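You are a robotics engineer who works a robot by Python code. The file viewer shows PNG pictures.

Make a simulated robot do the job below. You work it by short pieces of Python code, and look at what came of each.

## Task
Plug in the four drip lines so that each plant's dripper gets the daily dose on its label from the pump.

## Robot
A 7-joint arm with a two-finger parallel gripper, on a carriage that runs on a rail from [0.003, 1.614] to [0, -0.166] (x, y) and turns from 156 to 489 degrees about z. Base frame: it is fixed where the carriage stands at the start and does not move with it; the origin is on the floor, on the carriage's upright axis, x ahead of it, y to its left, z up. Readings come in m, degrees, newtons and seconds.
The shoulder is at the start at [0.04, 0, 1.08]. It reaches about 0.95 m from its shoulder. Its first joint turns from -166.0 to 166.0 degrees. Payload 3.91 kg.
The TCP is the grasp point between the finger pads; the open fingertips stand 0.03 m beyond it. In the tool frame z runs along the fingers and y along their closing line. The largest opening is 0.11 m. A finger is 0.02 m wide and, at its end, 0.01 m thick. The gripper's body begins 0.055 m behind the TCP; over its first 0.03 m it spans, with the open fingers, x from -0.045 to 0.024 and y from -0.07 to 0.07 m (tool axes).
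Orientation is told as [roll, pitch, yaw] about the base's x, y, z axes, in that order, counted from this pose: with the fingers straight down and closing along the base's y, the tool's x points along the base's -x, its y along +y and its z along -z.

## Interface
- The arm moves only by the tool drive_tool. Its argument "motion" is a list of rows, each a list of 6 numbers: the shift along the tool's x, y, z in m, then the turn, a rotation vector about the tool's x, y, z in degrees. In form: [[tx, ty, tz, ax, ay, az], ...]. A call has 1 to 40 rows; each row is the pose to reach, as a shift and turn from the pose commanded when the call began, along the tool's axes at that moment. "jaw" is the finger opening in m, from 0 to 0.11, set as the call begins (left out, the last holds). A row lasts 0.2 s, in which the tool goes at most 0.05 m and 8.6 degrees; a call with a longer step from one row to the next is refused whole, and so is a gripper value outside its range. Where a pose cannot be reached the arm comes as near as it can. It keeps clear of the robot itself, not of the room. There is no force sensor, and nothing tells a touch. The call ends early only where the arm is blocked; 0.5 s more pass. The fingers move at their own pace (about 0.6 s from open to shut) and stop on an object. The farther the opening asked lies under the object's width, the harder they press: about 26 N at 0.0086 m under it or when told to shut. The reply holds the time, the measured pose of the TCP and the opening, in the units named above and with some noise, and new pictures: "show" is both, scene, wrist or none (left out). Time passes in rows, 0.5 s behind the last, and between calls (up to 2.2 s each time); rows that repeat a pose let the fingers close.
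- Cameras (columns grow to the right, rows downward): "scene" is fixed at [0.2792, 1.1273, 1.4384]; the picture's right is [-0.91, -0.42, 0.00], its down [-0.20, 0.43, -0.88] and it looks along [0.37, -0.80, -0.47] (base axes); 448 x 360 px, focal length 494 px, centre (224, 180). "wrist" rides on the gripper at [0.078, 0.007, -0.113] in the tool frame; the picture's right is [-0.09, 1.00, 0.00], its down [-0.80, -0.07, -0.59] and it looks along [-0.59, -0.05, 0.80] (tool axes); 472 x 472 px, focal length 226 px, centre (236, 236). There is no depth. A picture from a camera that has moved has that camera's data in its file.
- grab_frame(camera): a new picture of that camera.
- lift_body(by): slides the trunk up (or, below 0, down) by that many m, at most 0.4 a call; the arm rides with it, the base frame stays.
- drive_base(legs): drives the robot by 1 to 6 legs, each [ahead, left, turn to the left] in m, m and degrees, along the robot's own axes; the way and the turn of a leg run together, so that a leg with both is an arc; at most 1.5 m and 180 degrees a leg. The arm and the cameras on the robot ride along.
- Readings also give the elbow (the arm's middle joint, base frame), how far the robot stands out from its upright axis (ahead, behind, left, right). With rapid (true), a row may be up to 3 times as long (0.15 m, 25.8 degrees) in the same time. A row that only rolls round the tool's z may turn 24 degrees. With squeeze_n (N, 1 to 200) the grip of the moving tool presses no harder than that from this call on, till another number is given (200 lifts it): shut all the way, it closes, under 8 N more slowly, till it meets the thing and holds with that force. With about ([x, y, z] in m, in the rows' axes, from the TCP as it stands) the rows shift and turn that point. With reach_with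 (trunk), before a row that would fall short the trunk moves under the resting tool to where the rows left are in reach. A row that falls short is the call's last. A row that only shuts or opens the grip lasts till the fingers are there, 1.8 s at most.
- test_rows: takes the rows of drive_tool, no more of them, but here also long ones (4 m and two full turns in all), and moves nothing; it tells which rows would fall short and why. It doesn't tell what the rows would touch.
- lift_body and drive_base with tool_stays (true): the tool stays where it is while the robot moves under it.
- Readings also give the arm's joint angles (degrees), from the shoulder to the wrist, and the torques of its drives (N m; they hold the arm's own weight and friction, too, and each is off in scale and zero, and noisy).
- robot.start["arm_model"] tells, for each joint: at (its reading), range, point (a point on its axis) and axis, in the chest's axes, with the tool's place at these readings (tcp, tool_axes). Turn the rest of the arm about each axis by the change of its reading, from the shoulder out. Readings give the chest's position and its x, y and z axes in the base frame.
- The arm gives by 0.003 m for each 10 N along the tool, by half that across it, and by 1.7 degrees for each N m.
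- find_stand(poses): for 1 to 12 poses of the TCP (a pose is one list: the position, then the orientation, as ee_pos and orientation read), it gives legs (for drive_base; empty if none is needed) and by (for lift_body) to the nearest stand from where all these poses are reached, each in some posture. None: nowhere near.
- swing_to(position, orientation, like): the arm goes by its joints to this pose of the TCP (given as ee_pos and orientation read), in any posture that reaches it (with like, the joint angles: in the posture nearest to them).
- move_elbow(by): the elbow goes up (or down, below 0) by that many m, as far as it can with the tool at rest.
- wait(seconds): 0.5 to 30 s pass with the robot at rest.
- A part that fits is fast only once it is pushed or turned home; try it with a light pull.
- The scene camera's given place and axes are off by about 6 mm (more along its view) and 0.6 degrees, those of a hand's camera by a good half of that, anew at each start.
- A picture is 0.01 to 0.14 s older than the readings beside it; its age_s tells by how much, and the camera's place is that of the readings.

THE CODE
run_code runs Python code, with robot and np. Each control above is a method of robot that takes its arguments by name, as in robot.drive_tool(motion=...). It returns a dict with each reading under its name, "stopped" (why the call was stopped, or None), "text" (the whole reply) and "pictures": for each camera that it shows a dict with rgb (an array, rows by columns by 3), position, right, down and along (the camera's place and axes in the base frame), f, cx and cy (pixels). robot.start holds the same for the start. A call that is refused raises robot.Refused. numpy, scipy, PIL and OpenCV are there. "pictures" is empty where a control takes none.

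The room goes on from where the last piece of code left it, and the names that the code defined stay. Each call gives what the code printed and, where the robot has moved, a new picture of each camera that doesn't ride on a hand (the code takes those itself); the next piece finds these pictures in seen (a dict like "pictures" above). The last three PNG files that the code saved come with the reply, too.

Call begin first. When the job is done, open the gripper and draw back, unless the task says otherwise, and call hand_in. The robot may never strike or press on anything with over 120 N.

Request:
begin()

```text
The code runs in /workdir/runs/start0.
time_s: 0.0
ee_pos: [0.3391, -0.2214, 1.2031]
orientation: [0.0, -0.1, 0.1]
width: 0.11
joint angles: [25.5, -3.5, -10.6, 107.9, -0.7, 75.5, -35.9]
joint torques: [0.08, -8.53, 0.03, -8.42, -0.15, 0.05, 0.0]
elbow: [0.051, -0.0102, 1.4623]
trunk travel left (down, up): [-0.525, 0.065]
robot x, y, heading: [-0.0014, -0.0013, -0.0]
stands out: [0.394, 0.209, 1.824, 0.376]
chest position: [-0.0003, 0.0006, 1.0795]
chest axes: [[1.0, 0.0, 0.0], [0.0, 1.0, 0.0], [0.0, 0.0, 1.0]]
at 0 s; pictures: scene
```

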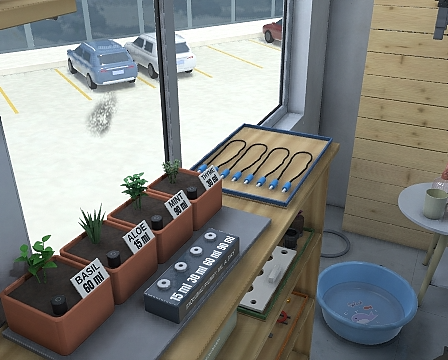

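```python
import numpy as np, cv2, json
from PIL import Image
s=robot.start
for k,v in s.items():
    if k!='pictures': print(k, v)
for k,p in s['pictures'].items():
    print(k,{a:b for a,b in p.items() if a!='rgb'})
def save(p,name,scale=2,crop=None):
    im=p['rgb'] if isinstance(p,dict) else p
    if crop is not None:
        im=im[crop[1]:crop[3],crop[0]:crop[2]]
    im=cv2.resize(np.ascontiguousarray(im),None,fx=scale,fy=scale,interpolation=cv2.INTER_CUBIC)
    Image.fromarray(im).save(name)
r=robot.grab_frame(camera='scene'); sc0=r['pictures']['scene']
save(sc0,'scene.png',3)
r=robot.grab_frame(camera='wrist'); w0=r['pictures']['wrist']
print(r.keys())
print({a:b for a,b in w0.items() if a!='rgb'})
save(w0,'wrist.png',2)
```

```text
stopped None
text time_s: 0.0
ee_pos: [0.3391, -0.2214, 1.2031]
orientation: [0.0, -0.1, 0.1]
width: 0.11
joint angles: [25.5, -3.5, -10.6, 107.9, -0.7, 75.5, -35.9]
joint torques: [0.08, -8.53, 0.03, -8.42, -0.15, 0.05, 0.0]
elbow: [0.051, -0.0102, 1.4623]
trunk travel left (down, up): [-0.525, 0.065]
robot x, y, heading: [-0.0014, -0.0013, -0.0]
stands out: [0.394, 0.209, 1.824, 0.376]
chest position: [-0.0003, 0.0006, 1.0795]
chest axes: [[1.0, 0.0, 0.0], [0.0, 1.0, 0.0], [0.0, 0.0, 1.0]]
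time_s 0.0
ee_pos [0.3391, -0.2214, 1.2031]
orientation [0.0, -0.1, 0.1]
width 0.11
joint angles [25.5, -3.5, -10.6, 107.9, -0.7, 75.5, -35.9]
joint torques [0.08, -8.53, 0.03, -8.42, -0.15, 0.05, 0.0]
elbow [0.051, -0.0102, 1.4623]
trunk travel left (down, up) [-0.525, 0.065]
robot x, y, heading [-0.0014, -0.0013, -0.0]
stands out [0.394, 0.209, 1.824, 0.376]
chest position [-0.0003, 0.0006, 1.0795]
chest axes [[1.0, 0.0, 0.0], [0.0, 1.0, 0.0], [0.0, 0.0, 1.0]]
arm_model {'at': [25.46, -3.48, -10.61, 107.93, -0.66, 75.49, -35.88], 'range': [[-164.0, 164.0], [-84.0, 118.0], [-147.0, 147.0], [2.0, 147.0], [-164.0, 164.0], [-115.0, 115.0], [-172.0, 172.0]], 'point': [[0.04, 0.0, -0.16], [0.04, 0.0, 0.0], [0.0337, 0.003, 0.1138], [0.0496, -0.0123, 0.3816], [0.1474, -0.0836, 0.3893], [0.3394, -0.2225, 0.328], [0.3394, -0.2225, 0.258]], 'axis': [[0.0, 0.0, -1.0], [0.4298, 0.9029, 0.0], [-0.0549, 0.0261, 0.9982], [0.5884, 0.8085, 0.0112], [0.7844, -0.5674, -0.2505], [0.5861, 0.8102, 0.0], [0.0, 0.0, -1.0]], 'slides': [False, False, False, False, False, False, False], 'tcp': [0.3394, -0.2225, 0.123], 'tool_axes': [[-1.0, 0.0001, 0.0], [0.0001, 1.0, 0.0], [0.0, 0.0, -1.0]]}
scene {'position': array([0.2792, 1.1273, 1.4384]), 'right': array([-0.906 , -0.4234,  0.    ]), 'down': array([-0.2   ,  0.428 , -0.8814]), 'along': array([ 0.3731, -0.7985, -0.4724]), 'f': 494.5, 'cx': 224.0, 'cy': 180.0, 'age_s': 0.043}
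wrist {'position': array([ 0.2605, -0.2163,  1.3157]), 'right': array([ 0.0888,  0.996 , -0.0013]), 'down': array([ 0.8005, -0.0707,  0.5952]), 'along': array([ 0.5928, -0.0539, -0.8036]), 'f': 226.1, 'cx': 236.0, 'cy': 236.0, 'age_s': 0.035}
dict_keys(['stopped', 'text', 'taken', 'pictures'])
{'position': array([ 0.2605, -0.2163,  1.3157]), 'right': array([ 0.0888,  0.996 , -0.0013]), 'down': array([ 0.8005, -0.0707,  0.5952]), 'along': array([ 0.5928, -0.0539, -0.8036]), 'f': 226.1, 'cx': 236.0, 'cy': 236.0, 'age_s': 0.035}
at 0 s; pictures: scene.png, wrist.png
```

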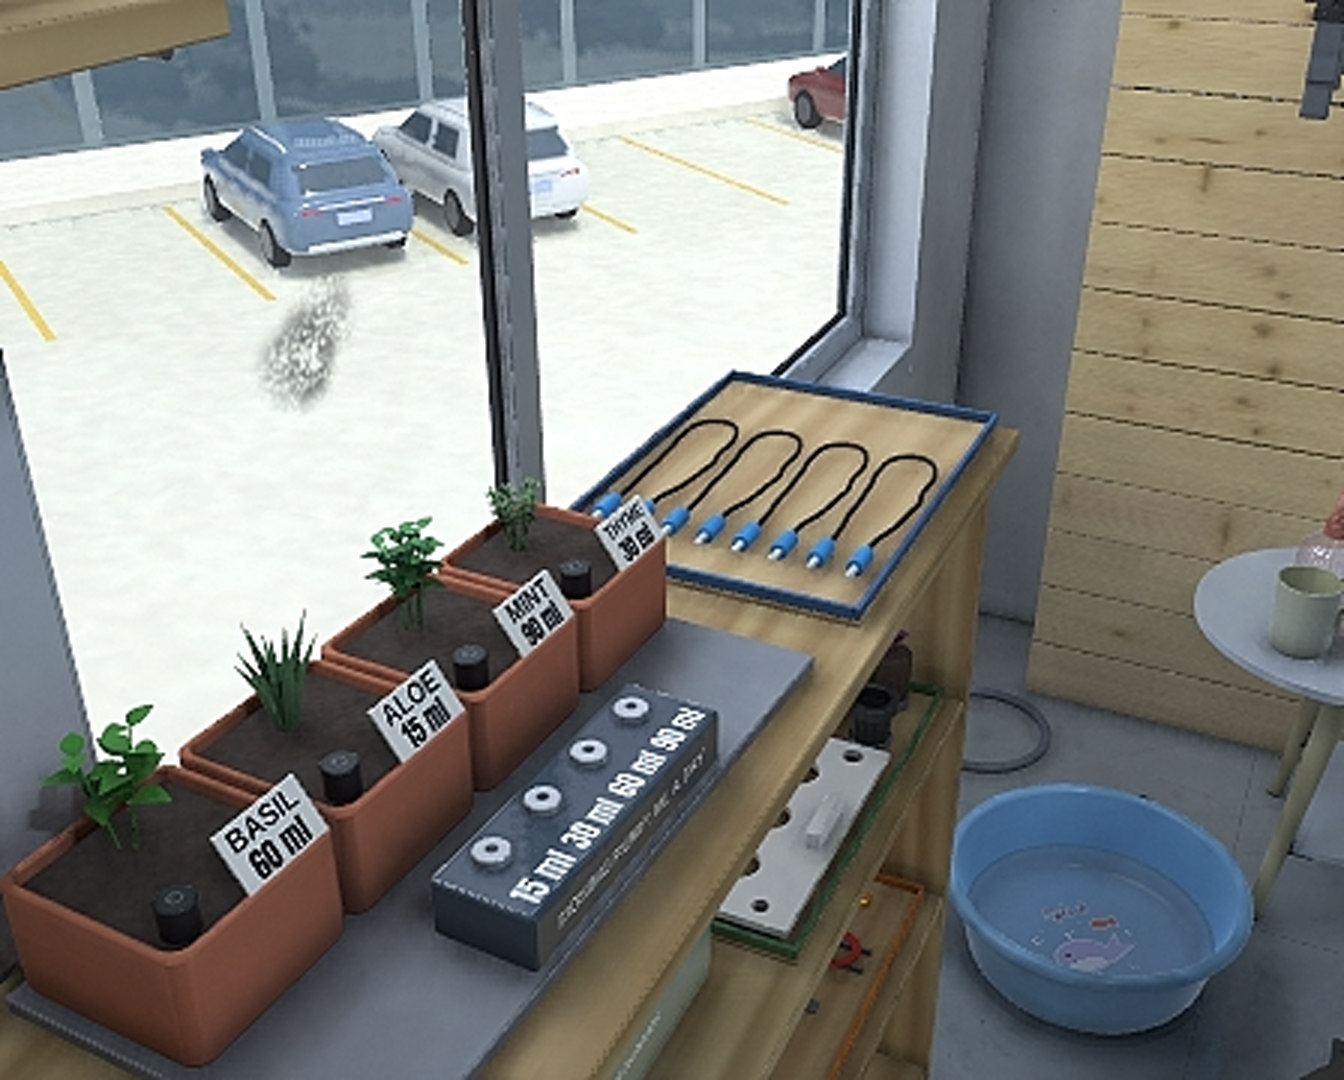

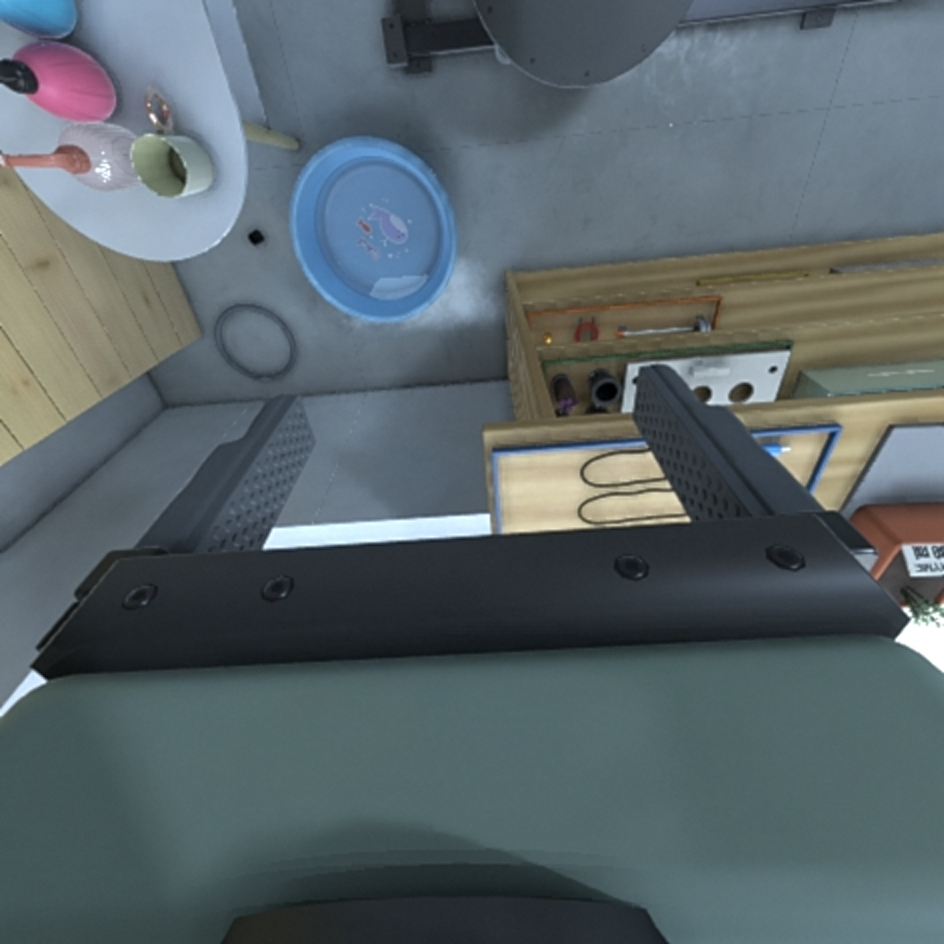

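```python
from scipy.spatial.transform import Rotation as Rot
def ray(p,u,v):
    d=np.array(p['along'])+np.array(p['right'])*(u-p['cx'])/p['f']+np.array(p['down'])*(v-p['cy'])/p['f']
    return np.array(p['position'],float), d/np.linalg.norm(d)
def tri(obs):
    A=np.zeros((3,3));b=np.zeros(3)
    for p,u,v in obs:
        o,d=ray(p,u,v);M=np.eye(3)-np.outer(d,d);A+=M;b+=M@o
    x=np.linalg.solve(A,b)
    res=[np.linalg.norm(np.cross(x-ray(p,u,v)[0],ray(p,u,v)[1])) for p,u,v in obs]
    return x,np.round(res,4)
def onz(p,u,v,z):
    o,d=ray(p,u,v);return o+d*(z-o[2])/d[2]
def proj(p,X):
    d=np.array(X)-np.array(p['position']);z=d@np.array(p['along'])
    return np.array([p['cx']+p['f']*(d@np.array(p['right']))/z,p['cy']+p['f']*(d@np.array(p['down']))/z])
np.set_printoptions(precision=4,suppress=True,linewidth=150)
print(tri([(sc0,995/3,415/3),(w0,493/2,451/2)]))
print(tri([(sc0,860/3,612/3),(w0,840/2,427/2)]))
print(tri([(sc0,1018/3,432/3),(w0,484/2,426/2)]))
print(tri([(sc0,812/3,660/3),(w0,890/2,426/2)]))
```

```text
(array([ 0.5618, -0.2184,  0.8623]), array([0.0034, 0.0034]))
(array([0.5647, 0.1863, 0.8581]), array([0.0049, 0.0049]))
(array([ 0.5384, -0.2272,  0.844 ]), array([0.0022, 0.0022]))
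(array([0.5768, 0.2535, 0.8491]), array([0.0031, 0.0031]))
at 0 s; pictures: none, as the robot has not moved
```

```python
for n,(u,v),z in [('plug1',(860,560),.86),('plug2',(820,551),.86),('plug3',(783,544),.86),('plug7',(646,510),.86),('plug8',(607,505),.86),('loop',(915,457),.852),('tray far',(733,375),.86),
  ('pump base fr',(540,968),.85),('pump base l',(437,932),.85),('pump base r',(718,760),.85),('pot base',(200,1065),.85),('pot base2',(342,930),.85),('pot4 base',(666,620),.85)]:
    print(n,onz(sc0,u/3,v/3,z))
b=onz(sc0,540/3,968/3,.85)
for z in (.88,.89,.9,.91): print(z,proj(sc0,[b[0],b[1],z])*3)
b=onz(sc0,200/3,1065/3,.85)
for z in (.92,.94,.96,.98): print(z,proj(sc0,[b[0],b[1],z])*3)
for (u,v) in [(490,850),(541,797),(587,749),(630,706)]: print(onz(sc0,u/3,v/3,.905))
for (u,v) in [(177,895),(341,762),(471,652),(575,565)]: print(onz(sc0,u/3,v/3,.975))
```

```text
plug1 [0.5845 0.1164 0.86  ]
plug2 [0.6188 0.1158 0.86  ]
plug3 [0.6505 0.1173 0.86  ]
plug7 [0.7793 0.1097 0.86  ]
plug8 [0.8139 0.1154 0.86  ]
loop [ 0.6061 -0.1087  0.852 ]
tray far [ 0.8325 -0.2068  0.86  ]
pump base fr [0.5999 0.6112 0.85  ]
pump base l [0.6661 0.6115 0.85  ]
pump base r [0.5869 0.3974 0.85  ]
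pot base [0.7223 0.743  0.85  ]
pot base2 [0.7155 0.6328 0.85  ]
pot4 base [0.6934 0.2517 0.85  ]
0.88 [537.7077 926.3476]
0.89 [536.9054 912.1204]
0.9 [536.0935 897.7222]
0.91 [535.2718 883.1499]
0.92 [178.2365 961.6276]
0.94 [171.6442 930.3018]
0.96 [164.8734 898.1283]
0.98 [157.9168 865.0721]
[0.6386 0.5935 0.905 ]
[0.6363 0.5411 0.905 ]
[0.634 0.489 0.905]
[0.6308 0.4373 0.905 ]
[0.7048 0.7511 0.975 ]
[0.6974 0.6365 0.975 ]
[0.6926 0.5178 0.975 ]
[0.6872 0.4011 0.975 ]
at 0 s; pictures: none, as the robot has not moved
```

```python
R0=np.diag([-1.,1.,-1.])
def o2R(o): return Rot.from_euler('xyz',o,degrees=True).as_matrix()@R0
def R2o(R): return Rot.from_matrix(R@R0.T).as_euler('xyz',degrees=True)
class St: pass
S=St(); S.p=np.array([0.3391,-0.2222,1.2028]); S.R=o2R([0,0,0]); S.last=robot.start; S.log=[]
def brief(r):
    print('t',r['time_s'],'pos',r['ee_pos'],'ori',r['orientation'],'w',r['width'],'q',r['joint angles'],'stopped',r['stopped'])
def sync(r):
    S.p=np.array(r['ee_pos'],float);S.R=o2R(r['orientation'])
def rows_for(way,step=0.03,ang=6.0,p0=None,R0_=None):
    p=S.p.copy() if p0 is None else p0; R=S.R.copy() if R0_ is None else R0_
    out=[]
    for (q,Q) in way:
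        q=np.array(q,float); Q=R if Q is None else Q
        rv=Rot.from_matrix(R.T@Q).as_rotvec()
        n=max(1,int(np.ceil(max(np.linalg.norm(q-p)/step,np.degrees(np.linalg.norm(rv))/ang))))
        for i in range(1,n+1):
            out.append((p+(q-p)*i/n,R@Rot.from_rotvec(rv*i/n).as_matrix()))
        p,R=q,Q
    return out
def rel(poses):
    return [list(map(float,S.R.T@(q-S.p)))+list(map(float,Rot.from_matrix(S.R.T@Q).as_rotvec(degrees=True))) for q,Q in poses]
def run(poses,jaw=None,quiet=False,**kw):
    r=None
    for i in range(0,len(poses),40):
        ch=poses[i:i+40]
        a=dict(motion=rel(ch),**kw)
        if jaw is not None and i==0: a['jaw']=float(jaw)
        r=robot.drive_tool(**a); S.last=r
        if r['stopped']:
            print('STOPPED',r['text']); sync(r); return r
        S.p,S.R=ch[-1][0].copy(),ch[-1][1].copy()
    if not quiet:
        brief(r)
        print('   err mm',np.round((np.array(r['ee_pos'])-S.p)*1000,1),'deg',np.round(Rot.from_matrix(o2R(r['orientation'])@S.R.T).as_rotvec(degrees=True),2))
    return r
def move(p,R=None,jaw=None,step=0.03,ang=6.0,hold=0,**kw):
    po=rows_for([(p,R)],step,ang); po+= [po[-1]]*hold
    return run(po,jaw,**kw)
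def wrist(name=None,scale=2,crop=None):
    p=robot.grab_frame(camera='wrist')['pictures']['wrist']
    p['tcp']=S.p.copy();p['R']=S.R.copy();p['meas']=(np.array(S.last['ee_pos']),np.array(S.last['orientation']))
    if name: save(p,name,scale,crop)
    return p
def scene(name=None,scale=3,crop=None):
    p=robot.grab_frame(camera='scene')['pictures']['scene']
    if name: save(p,name,scale,crop)
    return p
r=move([0.33,-0.1,1.22],o2R([0,-60,30]))
print(r['text'])
w1=wrist('w1.png')
```

```text
t 3.2 pos [0.3287, -0.0993, 1.2203] ori [-0.4, -59.8, 30.4] w 0.11 q [22.6, -24.9, -23.2, 138.1, 57.4, 60.7, -103.4] stopped None
   err mm [-1.3  0.7  0.3] deg [-0.27  0.07  0.05]
time_s: 3.2
ee_pos: [0.3287, -0.0993, 1.2203]
orientation: [-0.4, -59.8, 30.4]
width: 0.11
joint angles: [22.6, -24.9, -23.2, 138.1, 57.4, 60.7, -103.4]
joint torques: [0.11, -0.49, 0.95, -8.3, 0.57, 0.35, 0.07]
elbow: [-0.0821, 0.0365, 1.439]
joints allow a turn about the tool's z of: [50.0, 0.0]
trunk travel left (down, up): [-0.525, 0.065]
robot x, y, heading: [-0.0015, -0.0013, -0.0]
stands out: [0.389, 0.209, 1.824, 0.376]
chest position: [-0.0005, 0.0005, 1.0798]
chest axes: [[1.0, 0.0, 0.0001], [0.0, 1.0, 0.0], [-0.0001, 0.0, 1.0]]
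at 3 s; pictures: scene, w1.png
```

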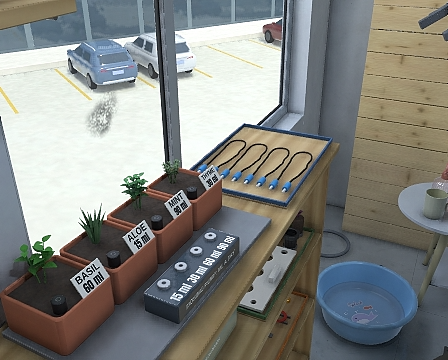

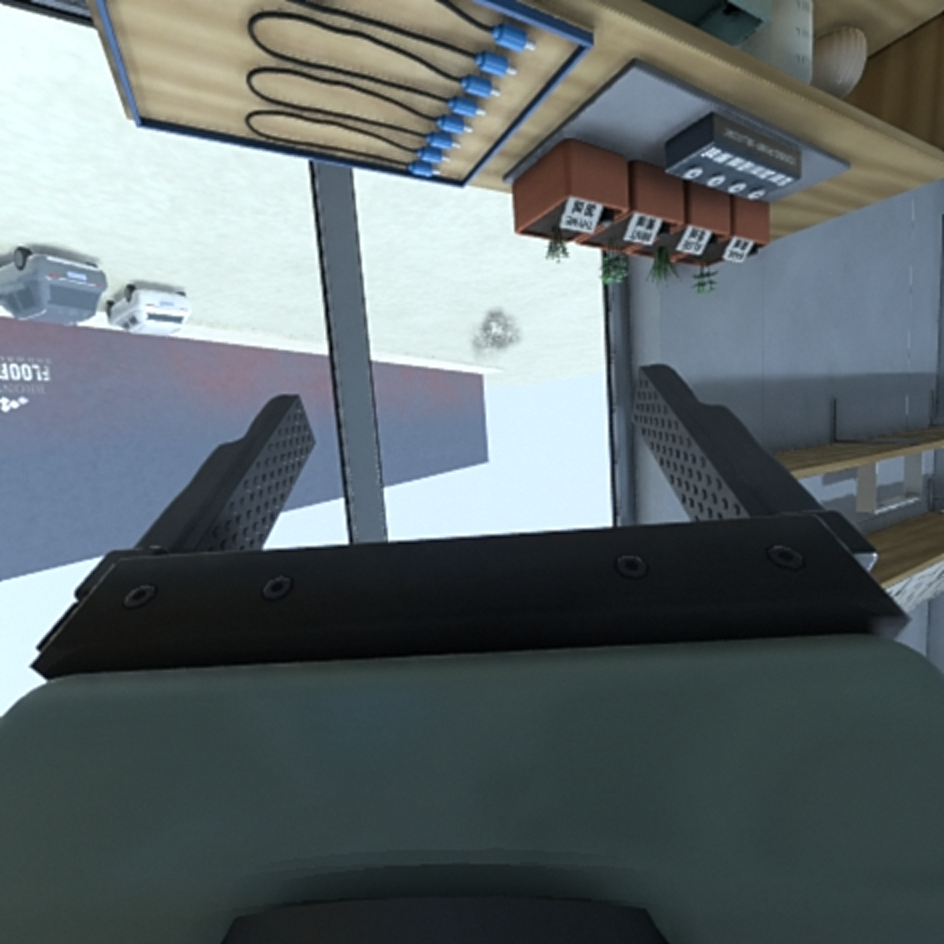

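```python
r=move([0.36,-0.1,1.2],o2R([0,0,0]))
def base(dy,**kw):
    r0=S.last
    r=robot.drive_base(legs=[[0,float(dy),0]],**kw); S.last=r; sync(r); brief(r); print(r['robot x, y, heading'],r['chest position']); return r
r=base(0.15)
r=move([0.60,0.08,1.06],o2R([0,0,0]))
w2=wrist('w2.png')
```

```text
t 6.0 pos [0.3605, -0.0999, 1.2014] ori [0.0, -0.3, -0.2] w 0.11 q [33.9, -9.4, 14.5, 113.9, 2.5, 75.0, -20.1] stopped None
   err mm [0.5 0.1 1.4] deg [-0.  -0.3 -0.2]
t 7.5 pos [0.3602, 0.0505, 1.1994] ori [0.1, -0.3, -0.1] w 0.11 q [33.9, -9.5, 14.4, 114.0, 2.6, 74.9, -20.3] stopped None
[-0.0019, 0.1502, -0.1] [-0.0002, 0.1496, 1.0805]
t 10.4 pos [0.6009, 0.0802, 1.0621] ori [0.0, 0.0, 0.0] w 0.11 q [19.5, 31.3, 17.7, 85.5, -10.0, 64.7, 0.2] stopped None
   err mm [0.9 0.2 2.1] deg [ 0.  0. -0.]
at 10 s; pictures: scene, w2.png
```

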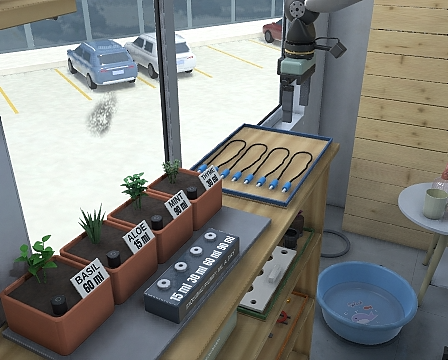

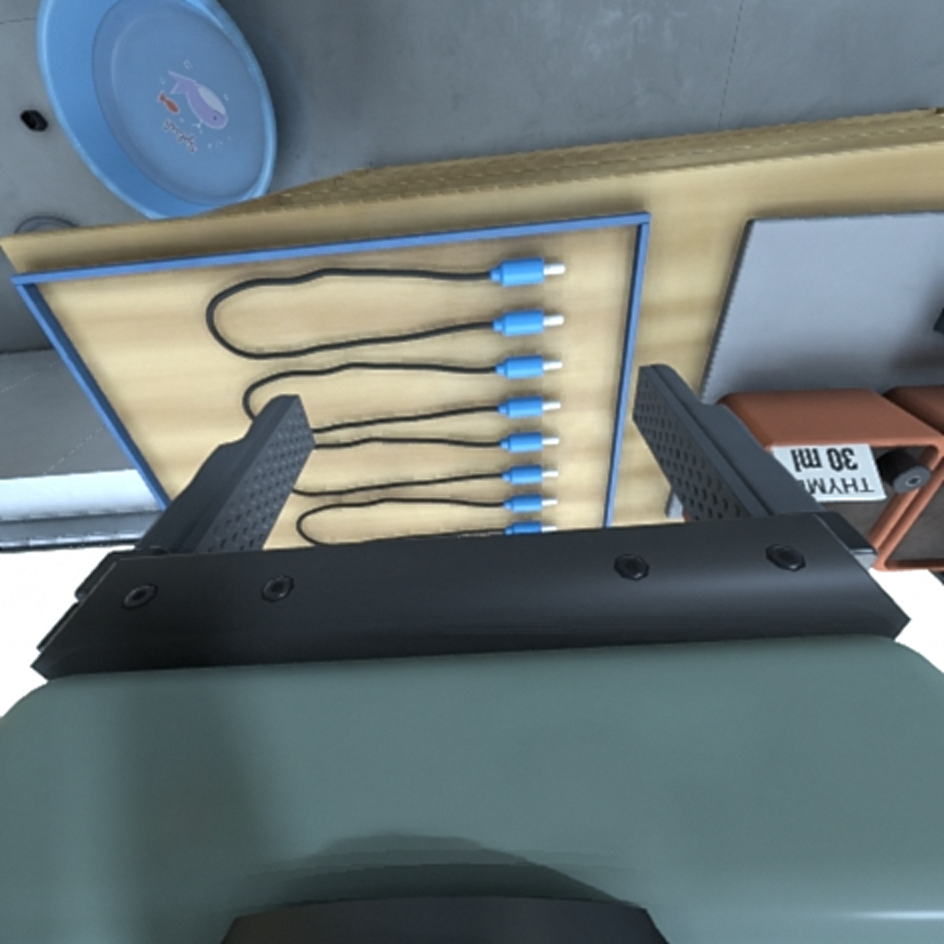

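```python
views=[w2]
r=move([0.62,0.09,0.95],o2R([0,0,0]))
w3=wrist('w3.png',4,(130,60,360,290)); views.append(w3)
r=move([0.70,0.09,0.95],o2R([0,-10,0]))
w4=wrist('w4.png',4,(130,60,360,290)); views.append(w4)
print(r['text'])
```

```text
t 11.7 pos [0.6198, 0.0916, 0.9504] ori [0.0, 0.1, -0.1] w 0.11 q [16.9, 41.6, 16.5, 86.9, -13.5, 53.4, 3.9] stopped None
   err mm [-0.2  1.6  0.4] deg [ 0.   0.1 -0.1]
t 12.7 pos [0.7001, 0.0895, 0.9521] ori [-0.1, -10.0, 0.1] w 0.11 q [14.9, 47.8, 15.8, 75.3, -14.5, 48.8, 3.5] stopped None
   err mm [ 0.1 -0.5  2.1] deg [-0.1  -0.    0.08]
time_s: 12.7
ee_pos: [0.7001, 0.0895, 0.9521]
orientation: [-0.1, -10.0, 0.1]
width: 0.11
joint angles: [14.9, 47.8, 15.8, 75.3, -14.5, 48.8, 3.5]
joint torques: [0.61, -23.6, 2.57, -7.17, -0.18, -0.2, 0.07]
elbow: [0.3395, 0.083, 1.3076]
joints allow a turn about the tool's z of: [210.0, -200.0]
trunk travel left (down, up): [-0.525, 0.065]
robot x, y, heading: [-0.0008, 0.1503, -0.0]
stands out: [0.734, 0.209, 1.674, 0.527]
chest position: [-0.001, 0.1503, 1.0808]
chest axes: [[1.0, 0.0019, 0.0002], [-0.0019, 1.0, 0.0], [-0.0002, 0.0, 1.0]]
at 13 s; pictures: scene, w3.png, w4.png
```

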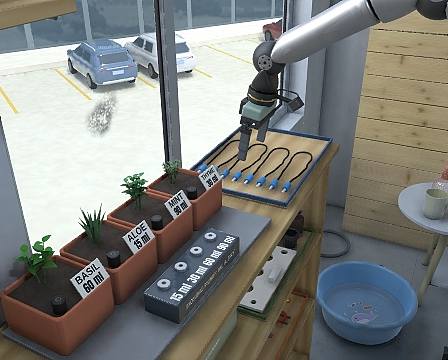

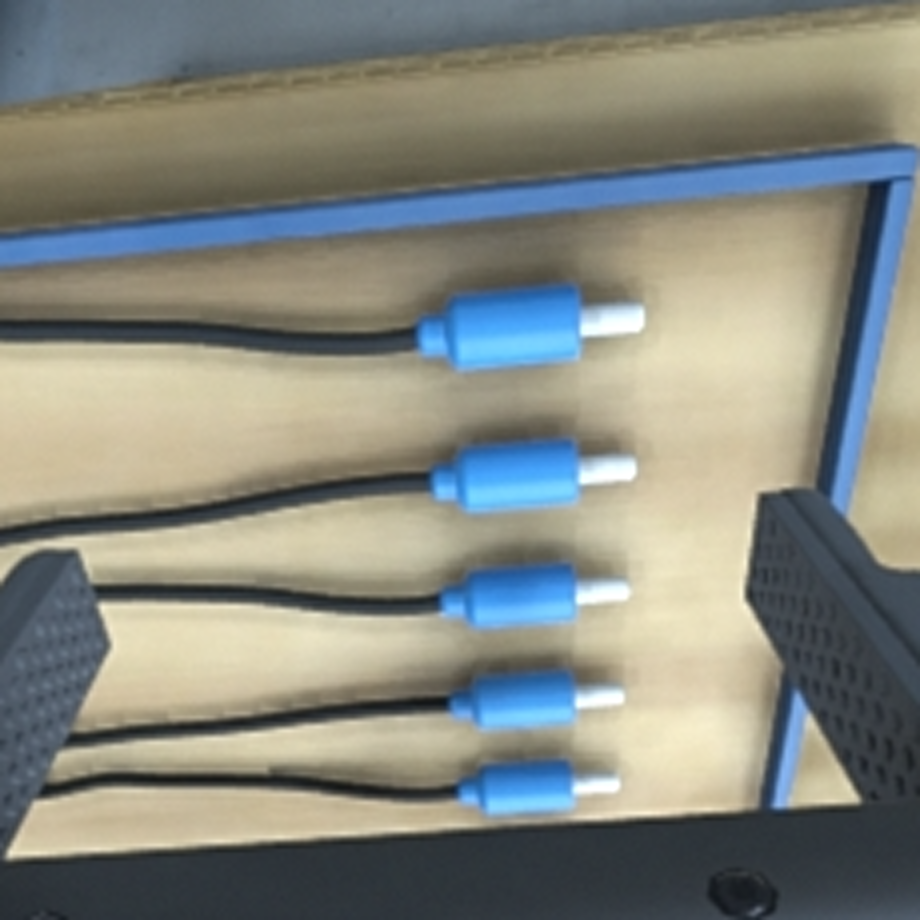

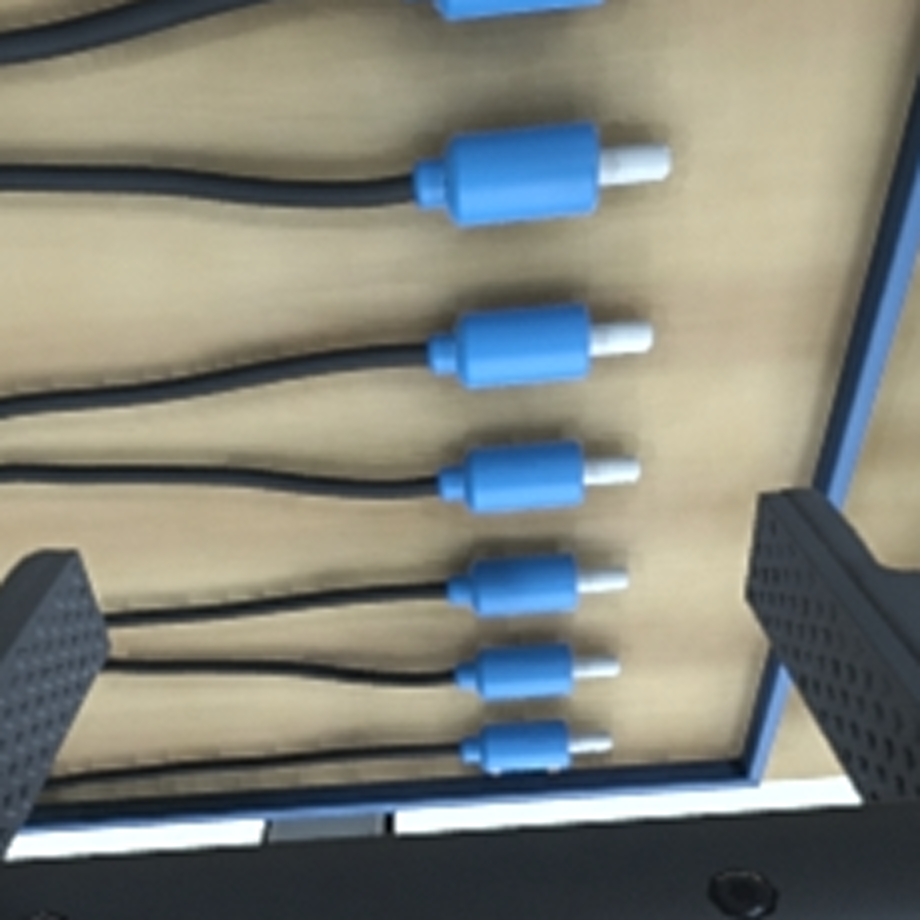

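```python
def c4(u,v): return (130+u/4,60+v/4)
tips3=[(644,317),(636,467),(629,591),(624,695),(620,785)]
tips4=[(670,161),(653,337),(640,469),(628,579),(619,667),(612,744)]
tips2=[(565,268),(563,320),(561,365),(560,405),(558,441),(557,474),(556,503),(556,528)]
for i in range(8):
    obs=[(w2,tips2[i][0]/2,tips2[i][1]/2)]
    if i<5: obs.append((w3,*c4(*tips3[i])))
    if i>=2: obs.append((w4,*c4(*tips4[i-2])))
    print(i,tri(obs))
z=0.857
for n,pt in [('tip',(670,161)),('front',(598,168)),('rear',(450,183)),('nub',(416,186)),('e1',(525,128)),('e2',(530,221)),('p1',(635,147)),('p2',(635,183))]:
    print(n,onz(w4,*c4(*pt),z))
```

```text
0 (array([0.5922, 0.1388, 0.8723]), array([0.0006, 0.0006]))
1 (array([0.6241, 0.1388, 0.8717]), array([0.0001, 0.0001]))
2 (array([0.6555, 0.1385, 0.872 ]), array([0.0002, 0.0001, 0.0001]))
3 (array([0.6879, 0.139 , 0.8702]), array([0.0004, 0.0002, 0.0003]))
4 (array([0.7178, 0.1384, 0.8723]), array([0.0012, 0.0005, 0.0009]))
5 (array([0.762 , 0.141 , 0.8569]), array([0.0013, 0.0013]))
6 (array([0.8041, 0.1427, 0.8474]), array([0.0012, 0.0012]))
7 (array([0.8238, 0.1404, 0.8612]), array([0.0003, 0.0003]))
tip [0.6599 0.1421 0.857 ]
front [0.6598 0.1285 0.857 ]
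rear [0.6598 0.1003 0.857 ]
nub [0.6597 0.0937 0.857 ]
e1 [0.6519 0.1147 0.857 ]
e2 [0.668  0.1156 0.857 ]
p1 [0.6569 0.1353 0.857 ]
p2 [0.6631 0.1358 0.857 ]
at 13 s; pictures: none, as the robot has not moved
```

```python
r=move([0.58,0.10,1.13],o2R([0,0,0]))
r=base(0.35)
r=move([0.60,0.52,1.10],o2R([0,0,0]))
w5=wrist('w5.png',3,(0,0,472,300))
r=move([0.61,0.51,1.00],o2R([0,0,0]))
w6=wrist('w6.png',3,(0,0,472,300))
```

```text
t 15.3 pos [0.5799, 0.1016, 1.1305] ori [-0.2, -0.1, 0.0] w 0.11 q [19.6, 24.9, 20.1, 84.3, -8.9, 72.2, 1.5] stopped None
   err mm [-0.1  1.6  0.5] deg [-0.2 -0.1 -0. ]
t 17.7 pos [0.5831, 0.4497, 1.1303] ori [-0.2, 0.0, 0.3] w 0.11 q [19.7, 24.9, 20.0, 84.3, -8.9, 72.2, 1.5] stopped None
[0.0034, 0.5001, 0.2] [0.0015, 0.4968, 1.0799]
t 19.4 pos [0.5986, 0.5205, 1.1011] ori [-0.2, -0.1, 0.3] w 0.11 q [12.2, 28.5, 20.4, 83.6, -10.4, 69.6, 9.7] stopped None
   err mm [-1.4  0.5  1.1] deg [-0.2 -0.1  0.3]
t 20.6 pos [0.6079, 0.5097, 1.0018] ori [-0.2, 0.0, 0.3] w 0.11 q [11.7, 35.4, 18.1, 88.9, -12.6, 57.6, 10.1] stopped None
   err mm [-2.1 -0.3  1.8] deg [-0.2 -0.   0.3]
at 21 s; pictures: scene, w5.png, w6.png
```

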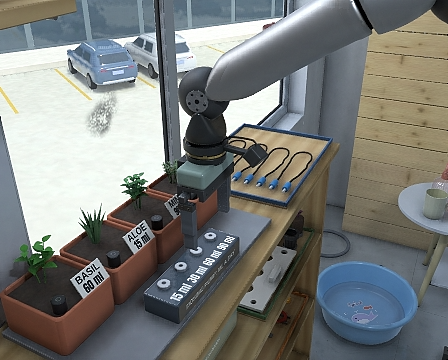

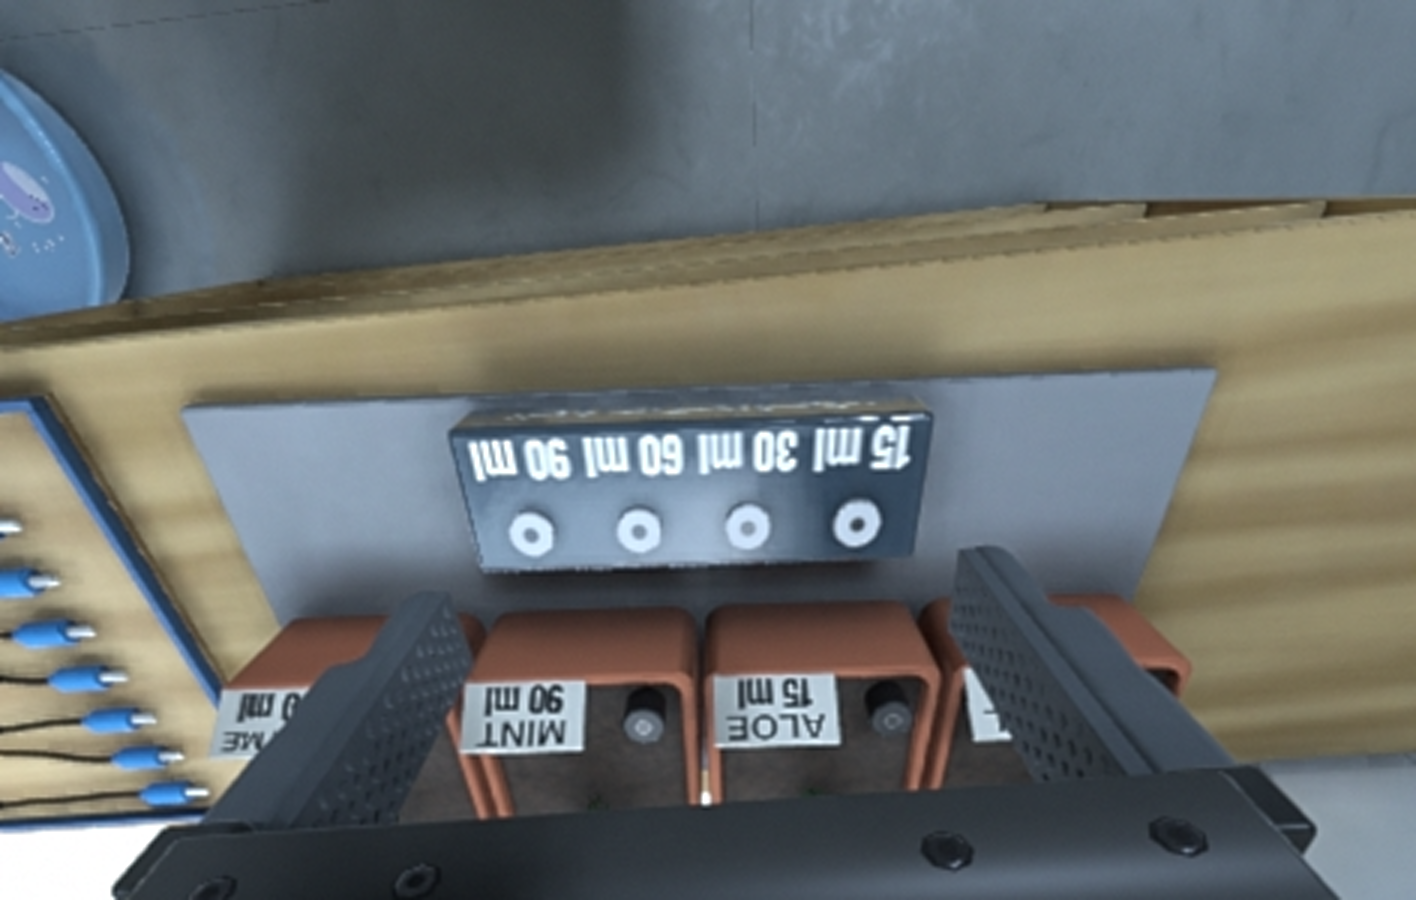

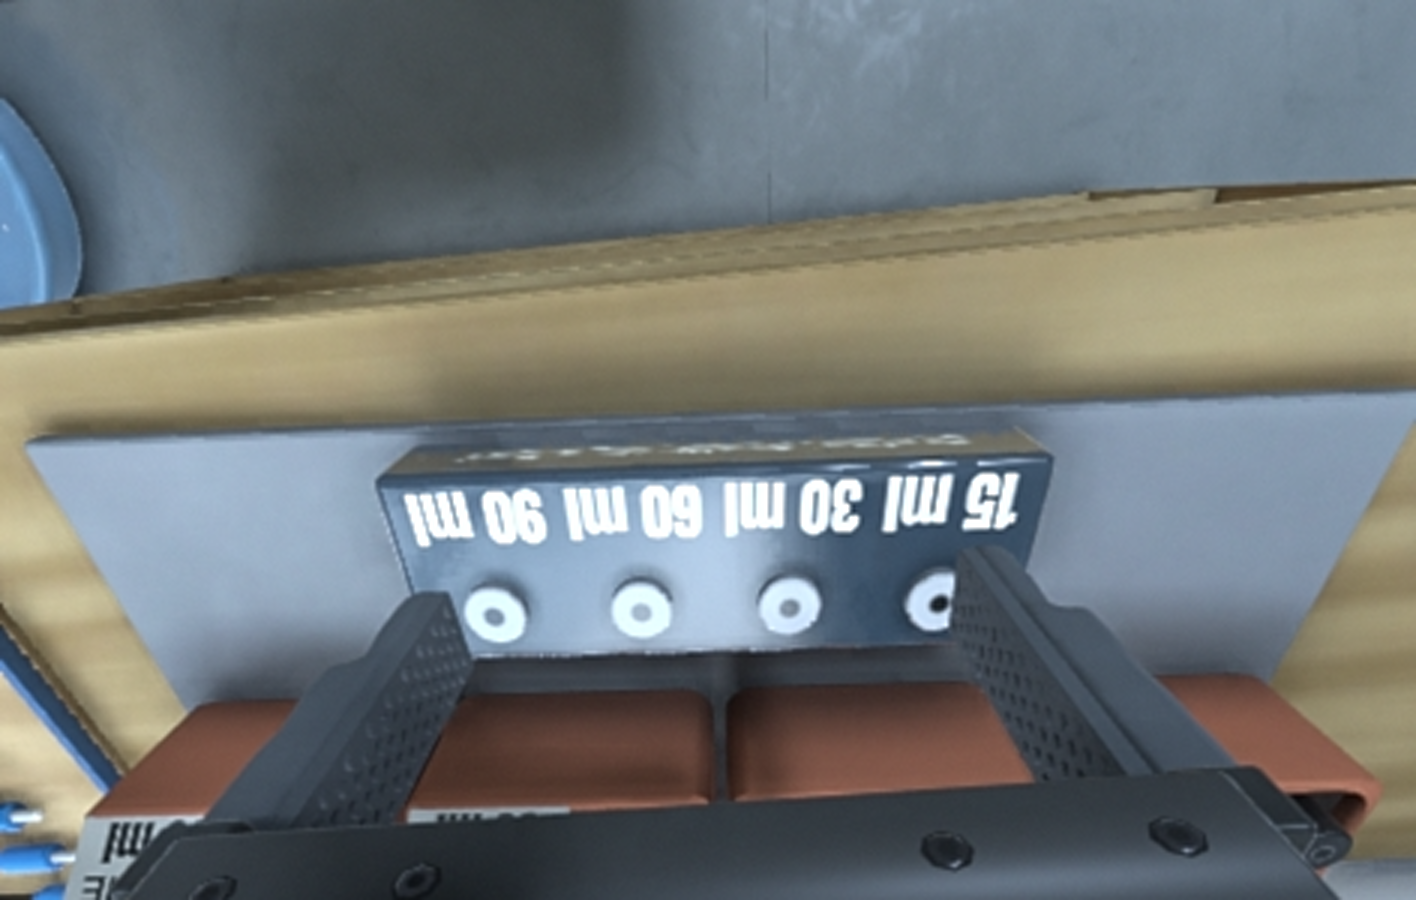

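```python
L=[]
for i in range(6):
    r=robot.wait(seconds=0.5); S.last=r
    p=wrist()
    print(r['ee_pos'],r['orientation'],p['position'],p['along'],p['right'],r['joint angles'])
```

```text
[0.6078, 0.5096, 1.0017] [-0.2, 0.0, 0.3] [0.5295 0.5166 1.1144] [ 0.5936 -0.0512 -0.8031] [ 0.0823  0.9966 -0.0027] [11.7, 35.4, 18.1, 89.0, -12.6, 57.5, 10.1]
[0.6078, 0.5096, 1.0018] [-0.2, 0.0, 0.3] [0.5295 0.5167 1.1145] [ 0.5937 -0.0512 -0.8031] [ 0.0823  0.9966 -0.0026] [11.7, 35.4, 18.1, 88.9, -12.6, 57.5, 10.1]
[0.6078, 0.5096, 1.0018] [-0.2, 0.0, 0.3] [0.5295 0.5167 1.1145] [ 0.5936 -0.0512 -0.8031] [ 0.0823  0.9966 -0.0026] [11.7, 35.4, 18.1, 88.9, -12.6, 57.5, 10.1]
[0.6078, 0.5096, 1.0018] [-0.2, 0.0, 0.3] [0.5295 0.5167 1.1145] [ 0.5936 -0.0512 -0.8031] [ 0.0823  0.9966 -0.0026] [11.7, 35.4, 18.1, 88.9, -12.6, 57.5, 10.1]
[0.6078, 0.5096, 1.0018] [-0.2, 0.0, 0.3] [0.5295 0.5167 1.1145] [ 0.5936 -0.0512 -0.8031] [ 0.0823  0.9966 -0.0026] [11.7, 35.4, 18.1, 88.9, -12.6, 57.5, 10.1]
[0.6078, 0.5096, 1.0018] [-0.2, 0.0, 0.3] [0.5295 0.5167 1.1145] [ 0.5936 -0.0511 -0.8031] [ 0.0823  0.9966 -0.0026] [11.7, 35.4, 18.1, 88.9, -12.6, 57.5, 10.1]
at 24 s; pictures: scene
```

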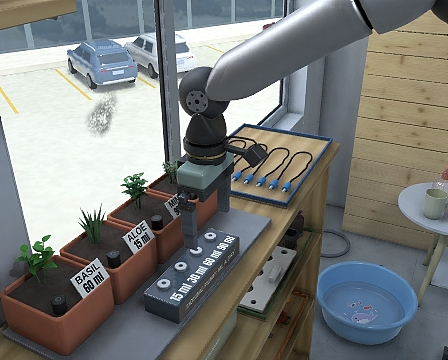

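```python
def meas():
    return np.array(S.last['ee_pos'],float), o2R(S.last['orientation'])
def goto(p,R=None,jaw=None,step=0.03,ang=6.0,tol=0.0005,it=2,quiet=False,via=(),**kw):
    # free-air move: relative to the measured pose, then small corrections
    p=np.array(p,float)
    sync(S.last)
    if R is None: R=S.R.copy()
    r=run(rows_for(list(via)+[(p,R)],step,ang),jaw,quiet=True,**kw)
    if r['stopped']: return r
    for i in range(it):
        mp,mR=meas()
        if np.linalg.norm(mp-p)<tol and np.degrees(Rot.from_matrix(mR@R.T).magnitude())<0.25: break
        if np.linalg.norm(mp-p)>0.008: print('LARGE ERROR, no correction');break
        sync(S.last); r=run([(p,R)],quiet=True)
        if r['stopped']: return r
    if not quiet:
        brief(r); mp,mR=meas()
        print('   err mm',np.round((mp-p)*1000,1),'deg',np.round(Rot.from_matrix(mR@R.T).as_rotvec(degrees=True),2))
    return r
goto([0.60,0.51,1.12],o2R([0,0,0]))
goto([0.65,0.43,1.12],o2R([0,-15,0]))
d1=wrist('d1.png',3,(0,0,472,300))
goto([0.65,0.66,1.12],o2R([0,-15,0]))
d2=wrist('d2.png',3,(0,0,472,300))
```

```text
t 26.2 pos [0.5987, 0.5088, 1.1202] ori [0.1, 0.4, 0.3] w 0.11 q [12.5, 28.0, 19.1, 81.2, -9.2, 72.8, 7.5] stopped None
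   err mm [-1.3 -1.2  0.2] deg [0.1 0.4 0.3]
t 28.4 pos [0.65, 0.4307, 1.1219] ori [0.2, -14.6, -0.1] w 0.11 q [21.0, 28.4, 19.8, 81.8, -9.6, 57.0, 0.1] stopped None
   err mm [0.  0.7 1.9] deg [ 0.19  0.4  -0.05]
t 31.8 pos [0.6498, 0.6594, 1.1183] ori [0.3, -15.1, 0.2] w 0.11 q [-3.6, 31.1, 18.5, 77.4, -16.2, 59.2, 25.1] stopped None
   err mm [-0.2 -0.6 -1.7] deg [ 0.29 -0.1   0.28]
at 32 s; pictures: scene, d1.png, d2.png
```

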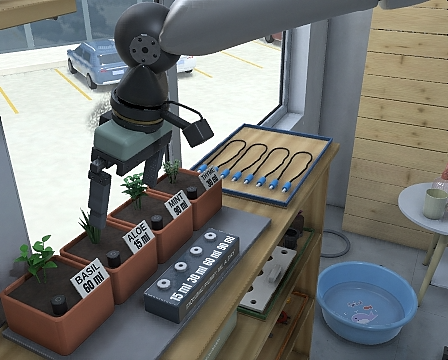

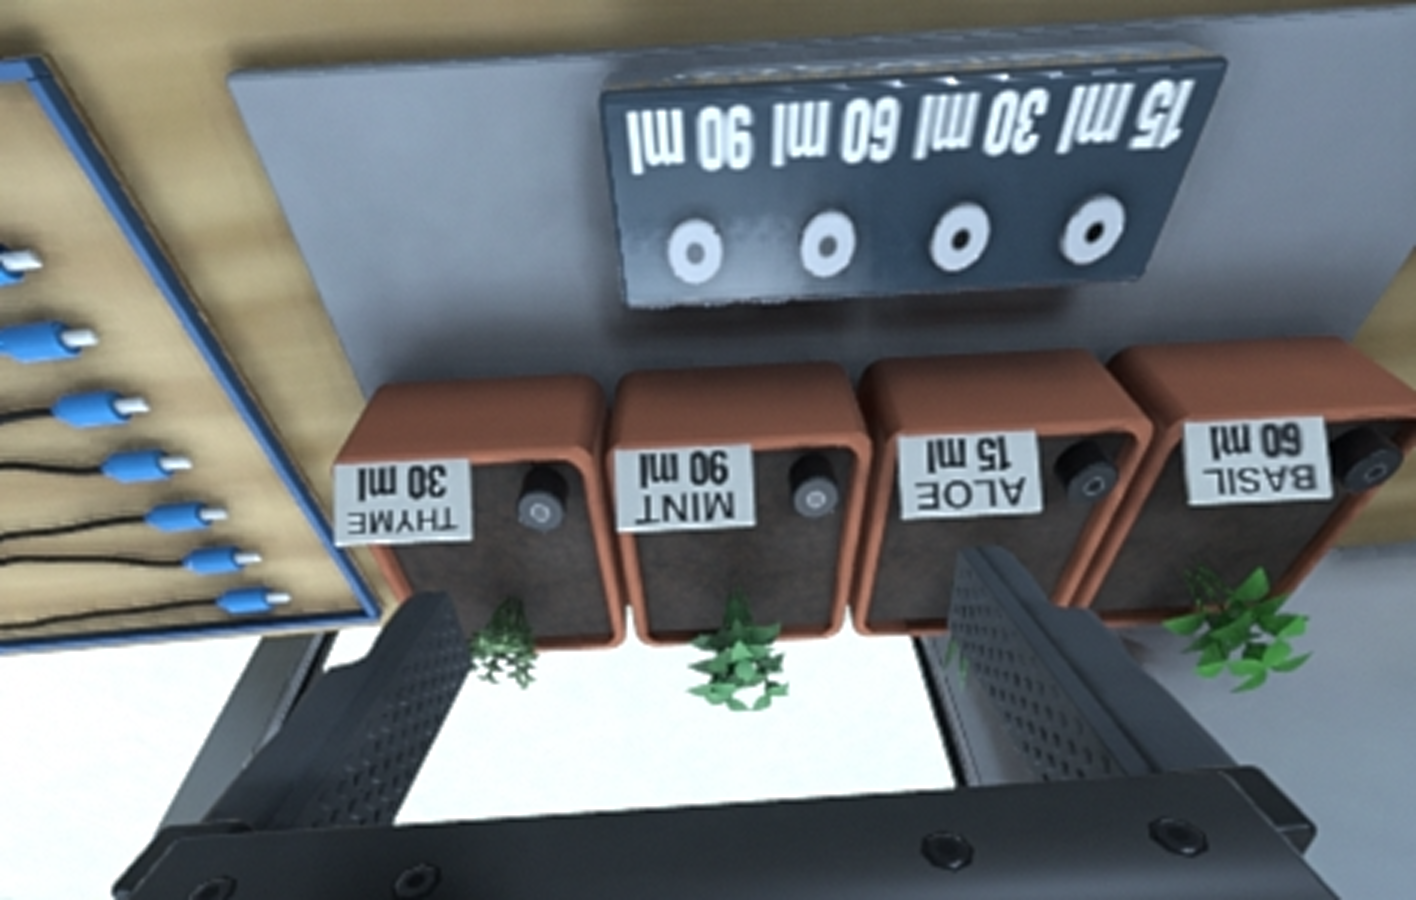

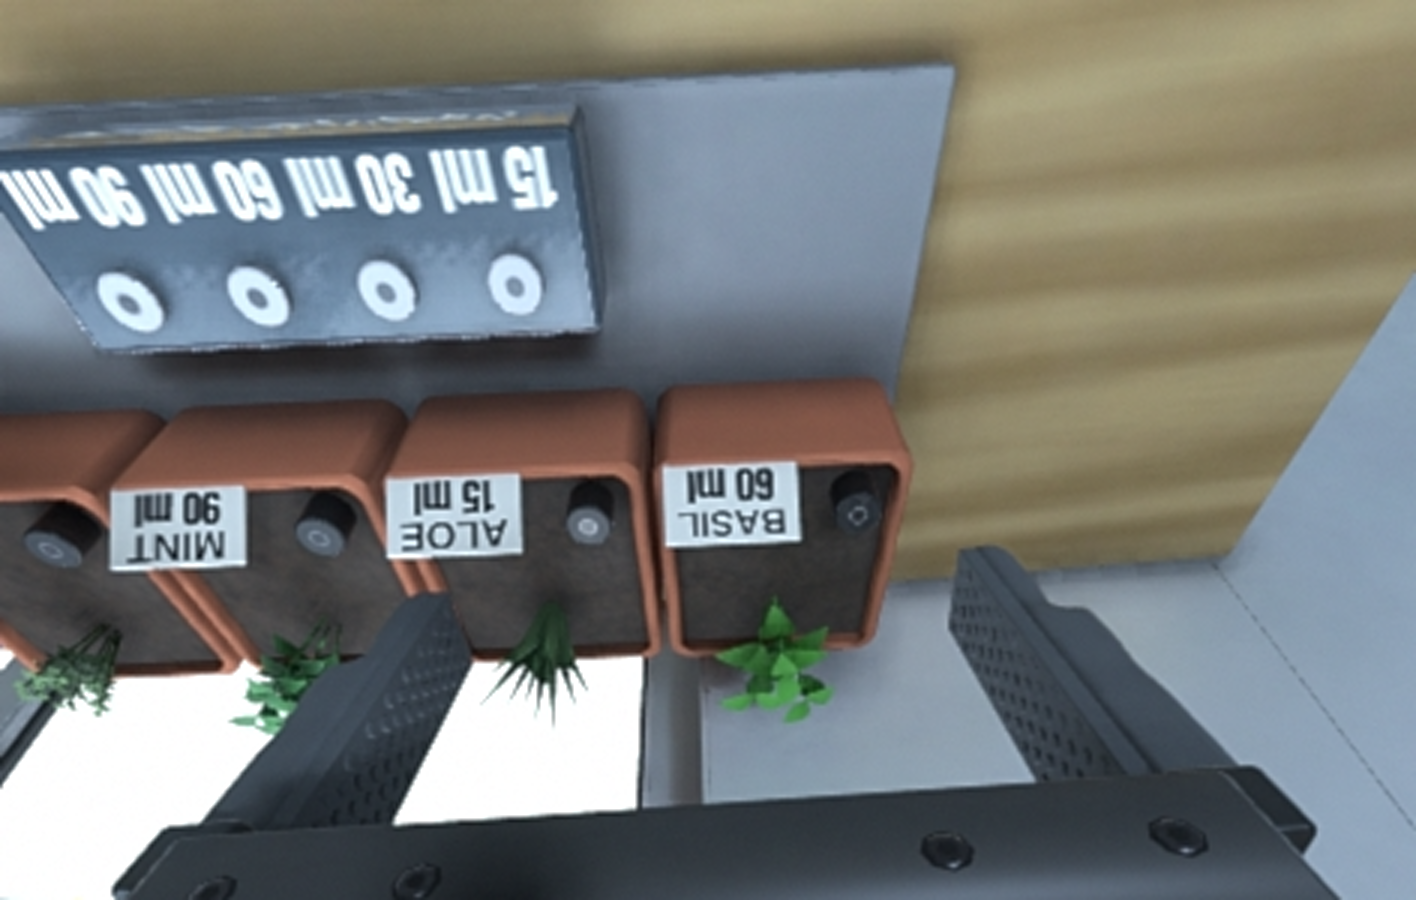

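```python
for n,a,b in [('p90',(695,253),(129,303)),('p60',(828,246),(258,297)),('p30',(960,239),(386,292)),('p15',(1094,232),(516,286)),
              ('thyme',(541,512),(49,549)),('mint',(815,499),(319,538)),('aloe',(1093,486),(588,526)),('basil',(1374,472),(857,514)),
              ('mint label top r',(755,526),(246,566)),('mint label bot r',(750,445),(244,486)),('mint label top l',(617,531),(110,571)),('pump corner',(1226,60),(583,125)),('mint top',(740,708),(262,730))]:
    print(n,tri([(d1,a[0]/3,a[1]/3),(d2,b[0]/3,b[1]/3)]))
def gray(p): return cv2.cvtColor(p['rgb'],cv2.COLOR_RGB2GRAY).astype(np.float32)
def shift(p,q,box):
    x0,y0,x1,y1=box
    W=np.eye(2,3,dtype=np.float32)
    cc,W=cv2.findTransformECC(gray(p)[y0:y1,x0:x1],gray(q)[y0:y1,x0:x1],W,cv2.MOTION_TRANSLATION,(3,100,1e-5),None,3)
    return W[:,2]
pc=S.p.copy();Rc=S.R.copy()
ref=wrist();X=tri([(d1,1093/3,486/3),(d2,588/3,526/3)])[0]
for dv in [(0,0,0),(0,0,0),(0.0005,0,0),(0.005,0,0),(-0.005,0,0),(0,0.005,0),(0,-0.005,0),(0,0,0.01),(0,0,0.01)]:
    r=run([(pc+np.array(dv),Rc),(pc+np.array(dv),Rc),(pc,Rc)],quiet=True)
    q=wrist()
    print(dv,np.round((np.array(r['ee_pos'])-pc)*1000,1),r['orientation'],'img',shift(ref,q,(125,150,275,195)),'pred',proj(q,X)-proj(ref,X),r['joint angles'])
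```

```text
p90 (array([0.6382, 0.4327, 0.9028]), array([0.0002, 0.0002]))
p60 (array([0.6408, 0.4848, 0.9027]), array([0.0002, 0.0002]))
p30 (array([0.6435, 0.5363, 0.9027]), array([0.0001, 0.0001]))
p15 (array([0.6462, 0.5886, 0.9022]), array([0.0001, 0.0001]))
thyme (array([0.7191, 0.3539, 0.9463]), array([0.0002, 0.0002]))
mint (array([0.7267, 0.4775, 0.9446]), array([0.0001, 0.0001]))
aloe (array([0.7329, 0.6023, 0.9445]), array([0.0003, 0.0003]))
basil (array([0.7384, 0.7263, 0.945 ]), array([0.0003, 0.0003]))
mint label top r (array([0.7265, 0.4493, 0.961 ]), array([0.0001, 0.0001]))
mint label bot r (array([0.7051, 0.4498, 0.9314]), array([0.0001, 0.0001]))
mint label top l (array([0.7224, 0.3889, 0.9617]), array([0.0002, 0.0002]))
pump corner (array([0.6022, 0.6245, 0.8867]), array([0.0002, 0.0002]))
mint top (array([0.7898, 0.4367, 1.0083]), array([0.0025, 0.0025]))
(0, 0, 0) [-0.5 -0.5 -1.7] [0.3, -15.1, 0.2] img [0.0475 0.2938] pred [0.0599 0.2543] [-3.6, 31.1, 18.5, 77.4, -16.2, 59.2, 25.1]
(0, 0, 0) [-0.5 -0.5 -1.7] [0.3, -15.1, 0.2] img [0.0501 0.2686] pred [0.0442 0.1993] [-3.6, 31.1, 18.5, 77.4, -16.2, 59.2, 25.1]
(0.0005, 0, 0) [-0.2 -1.6 -1.1] [0.3, -15.1, 0.2] img [ 0.6351 -0.0505] pred [ 0.5854 -0.2507] [-3.5, 31.2, 18.5, 77.4, -16.2, 59.2, 25.0]
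(0.005, 0, 0) [ 0.1 -0.6 -1.2] [0.3, -15.1, 0.2] img [ 0.3089 -0.2592] pred [ 0.2749 -0.4124] [-3.6, 31.1, 18.4, 77.4, -16.2, 59.2, 25.1]
(-0.005, 0, 0) [ 0.4 -1.3 -2.2] [0.3, -15.1, 0.2] img [0.1096 0.1561] pred [0.6044 0.9527] [-3.6, 31.1, 18.4, 77.4, -16.1, 59.2, 25.1]
(0, 0.005, 0) [ 0.8 -1.8 -2.2] [0.3, -15.1, 0.2] img [ 0.3408 -0.0944] pred [0.9242 0.7055] [-3.6, 31.2, 18.3, 77.3, -16.1, 59.2, 25.0]
(0, -0.005, 0) [ 0.8 -1.2 -1.7] [0.3, -15.1, 0.2] img [0.4688 0.1878] pred [0.4815 0.3601] [-3.7, 31.1, 18.3, 77.4, -16.1, 59.1, 25.0]
(0, 0, 0.01) [ 1.1 -0.8 -1.2] [0.4, -15.0, 0.3] img [ 0.0543 -0.4319] pred [-0.063  -0.2073] [-2.9, 31.3, 19.5, 77.5, -16.9, 59.0, 25.6]
(0, 0, 0.01) [ 0.3 -0.8 -1.6] [0.3, -15.1, 0.3] img [0.2142 0.4079] pred [0.1632 0.533 ] [-3.0, 31.2, 19.4, 77.7, -16.8, 59.0, 25.5]
at 40 s; pictures: scene
```

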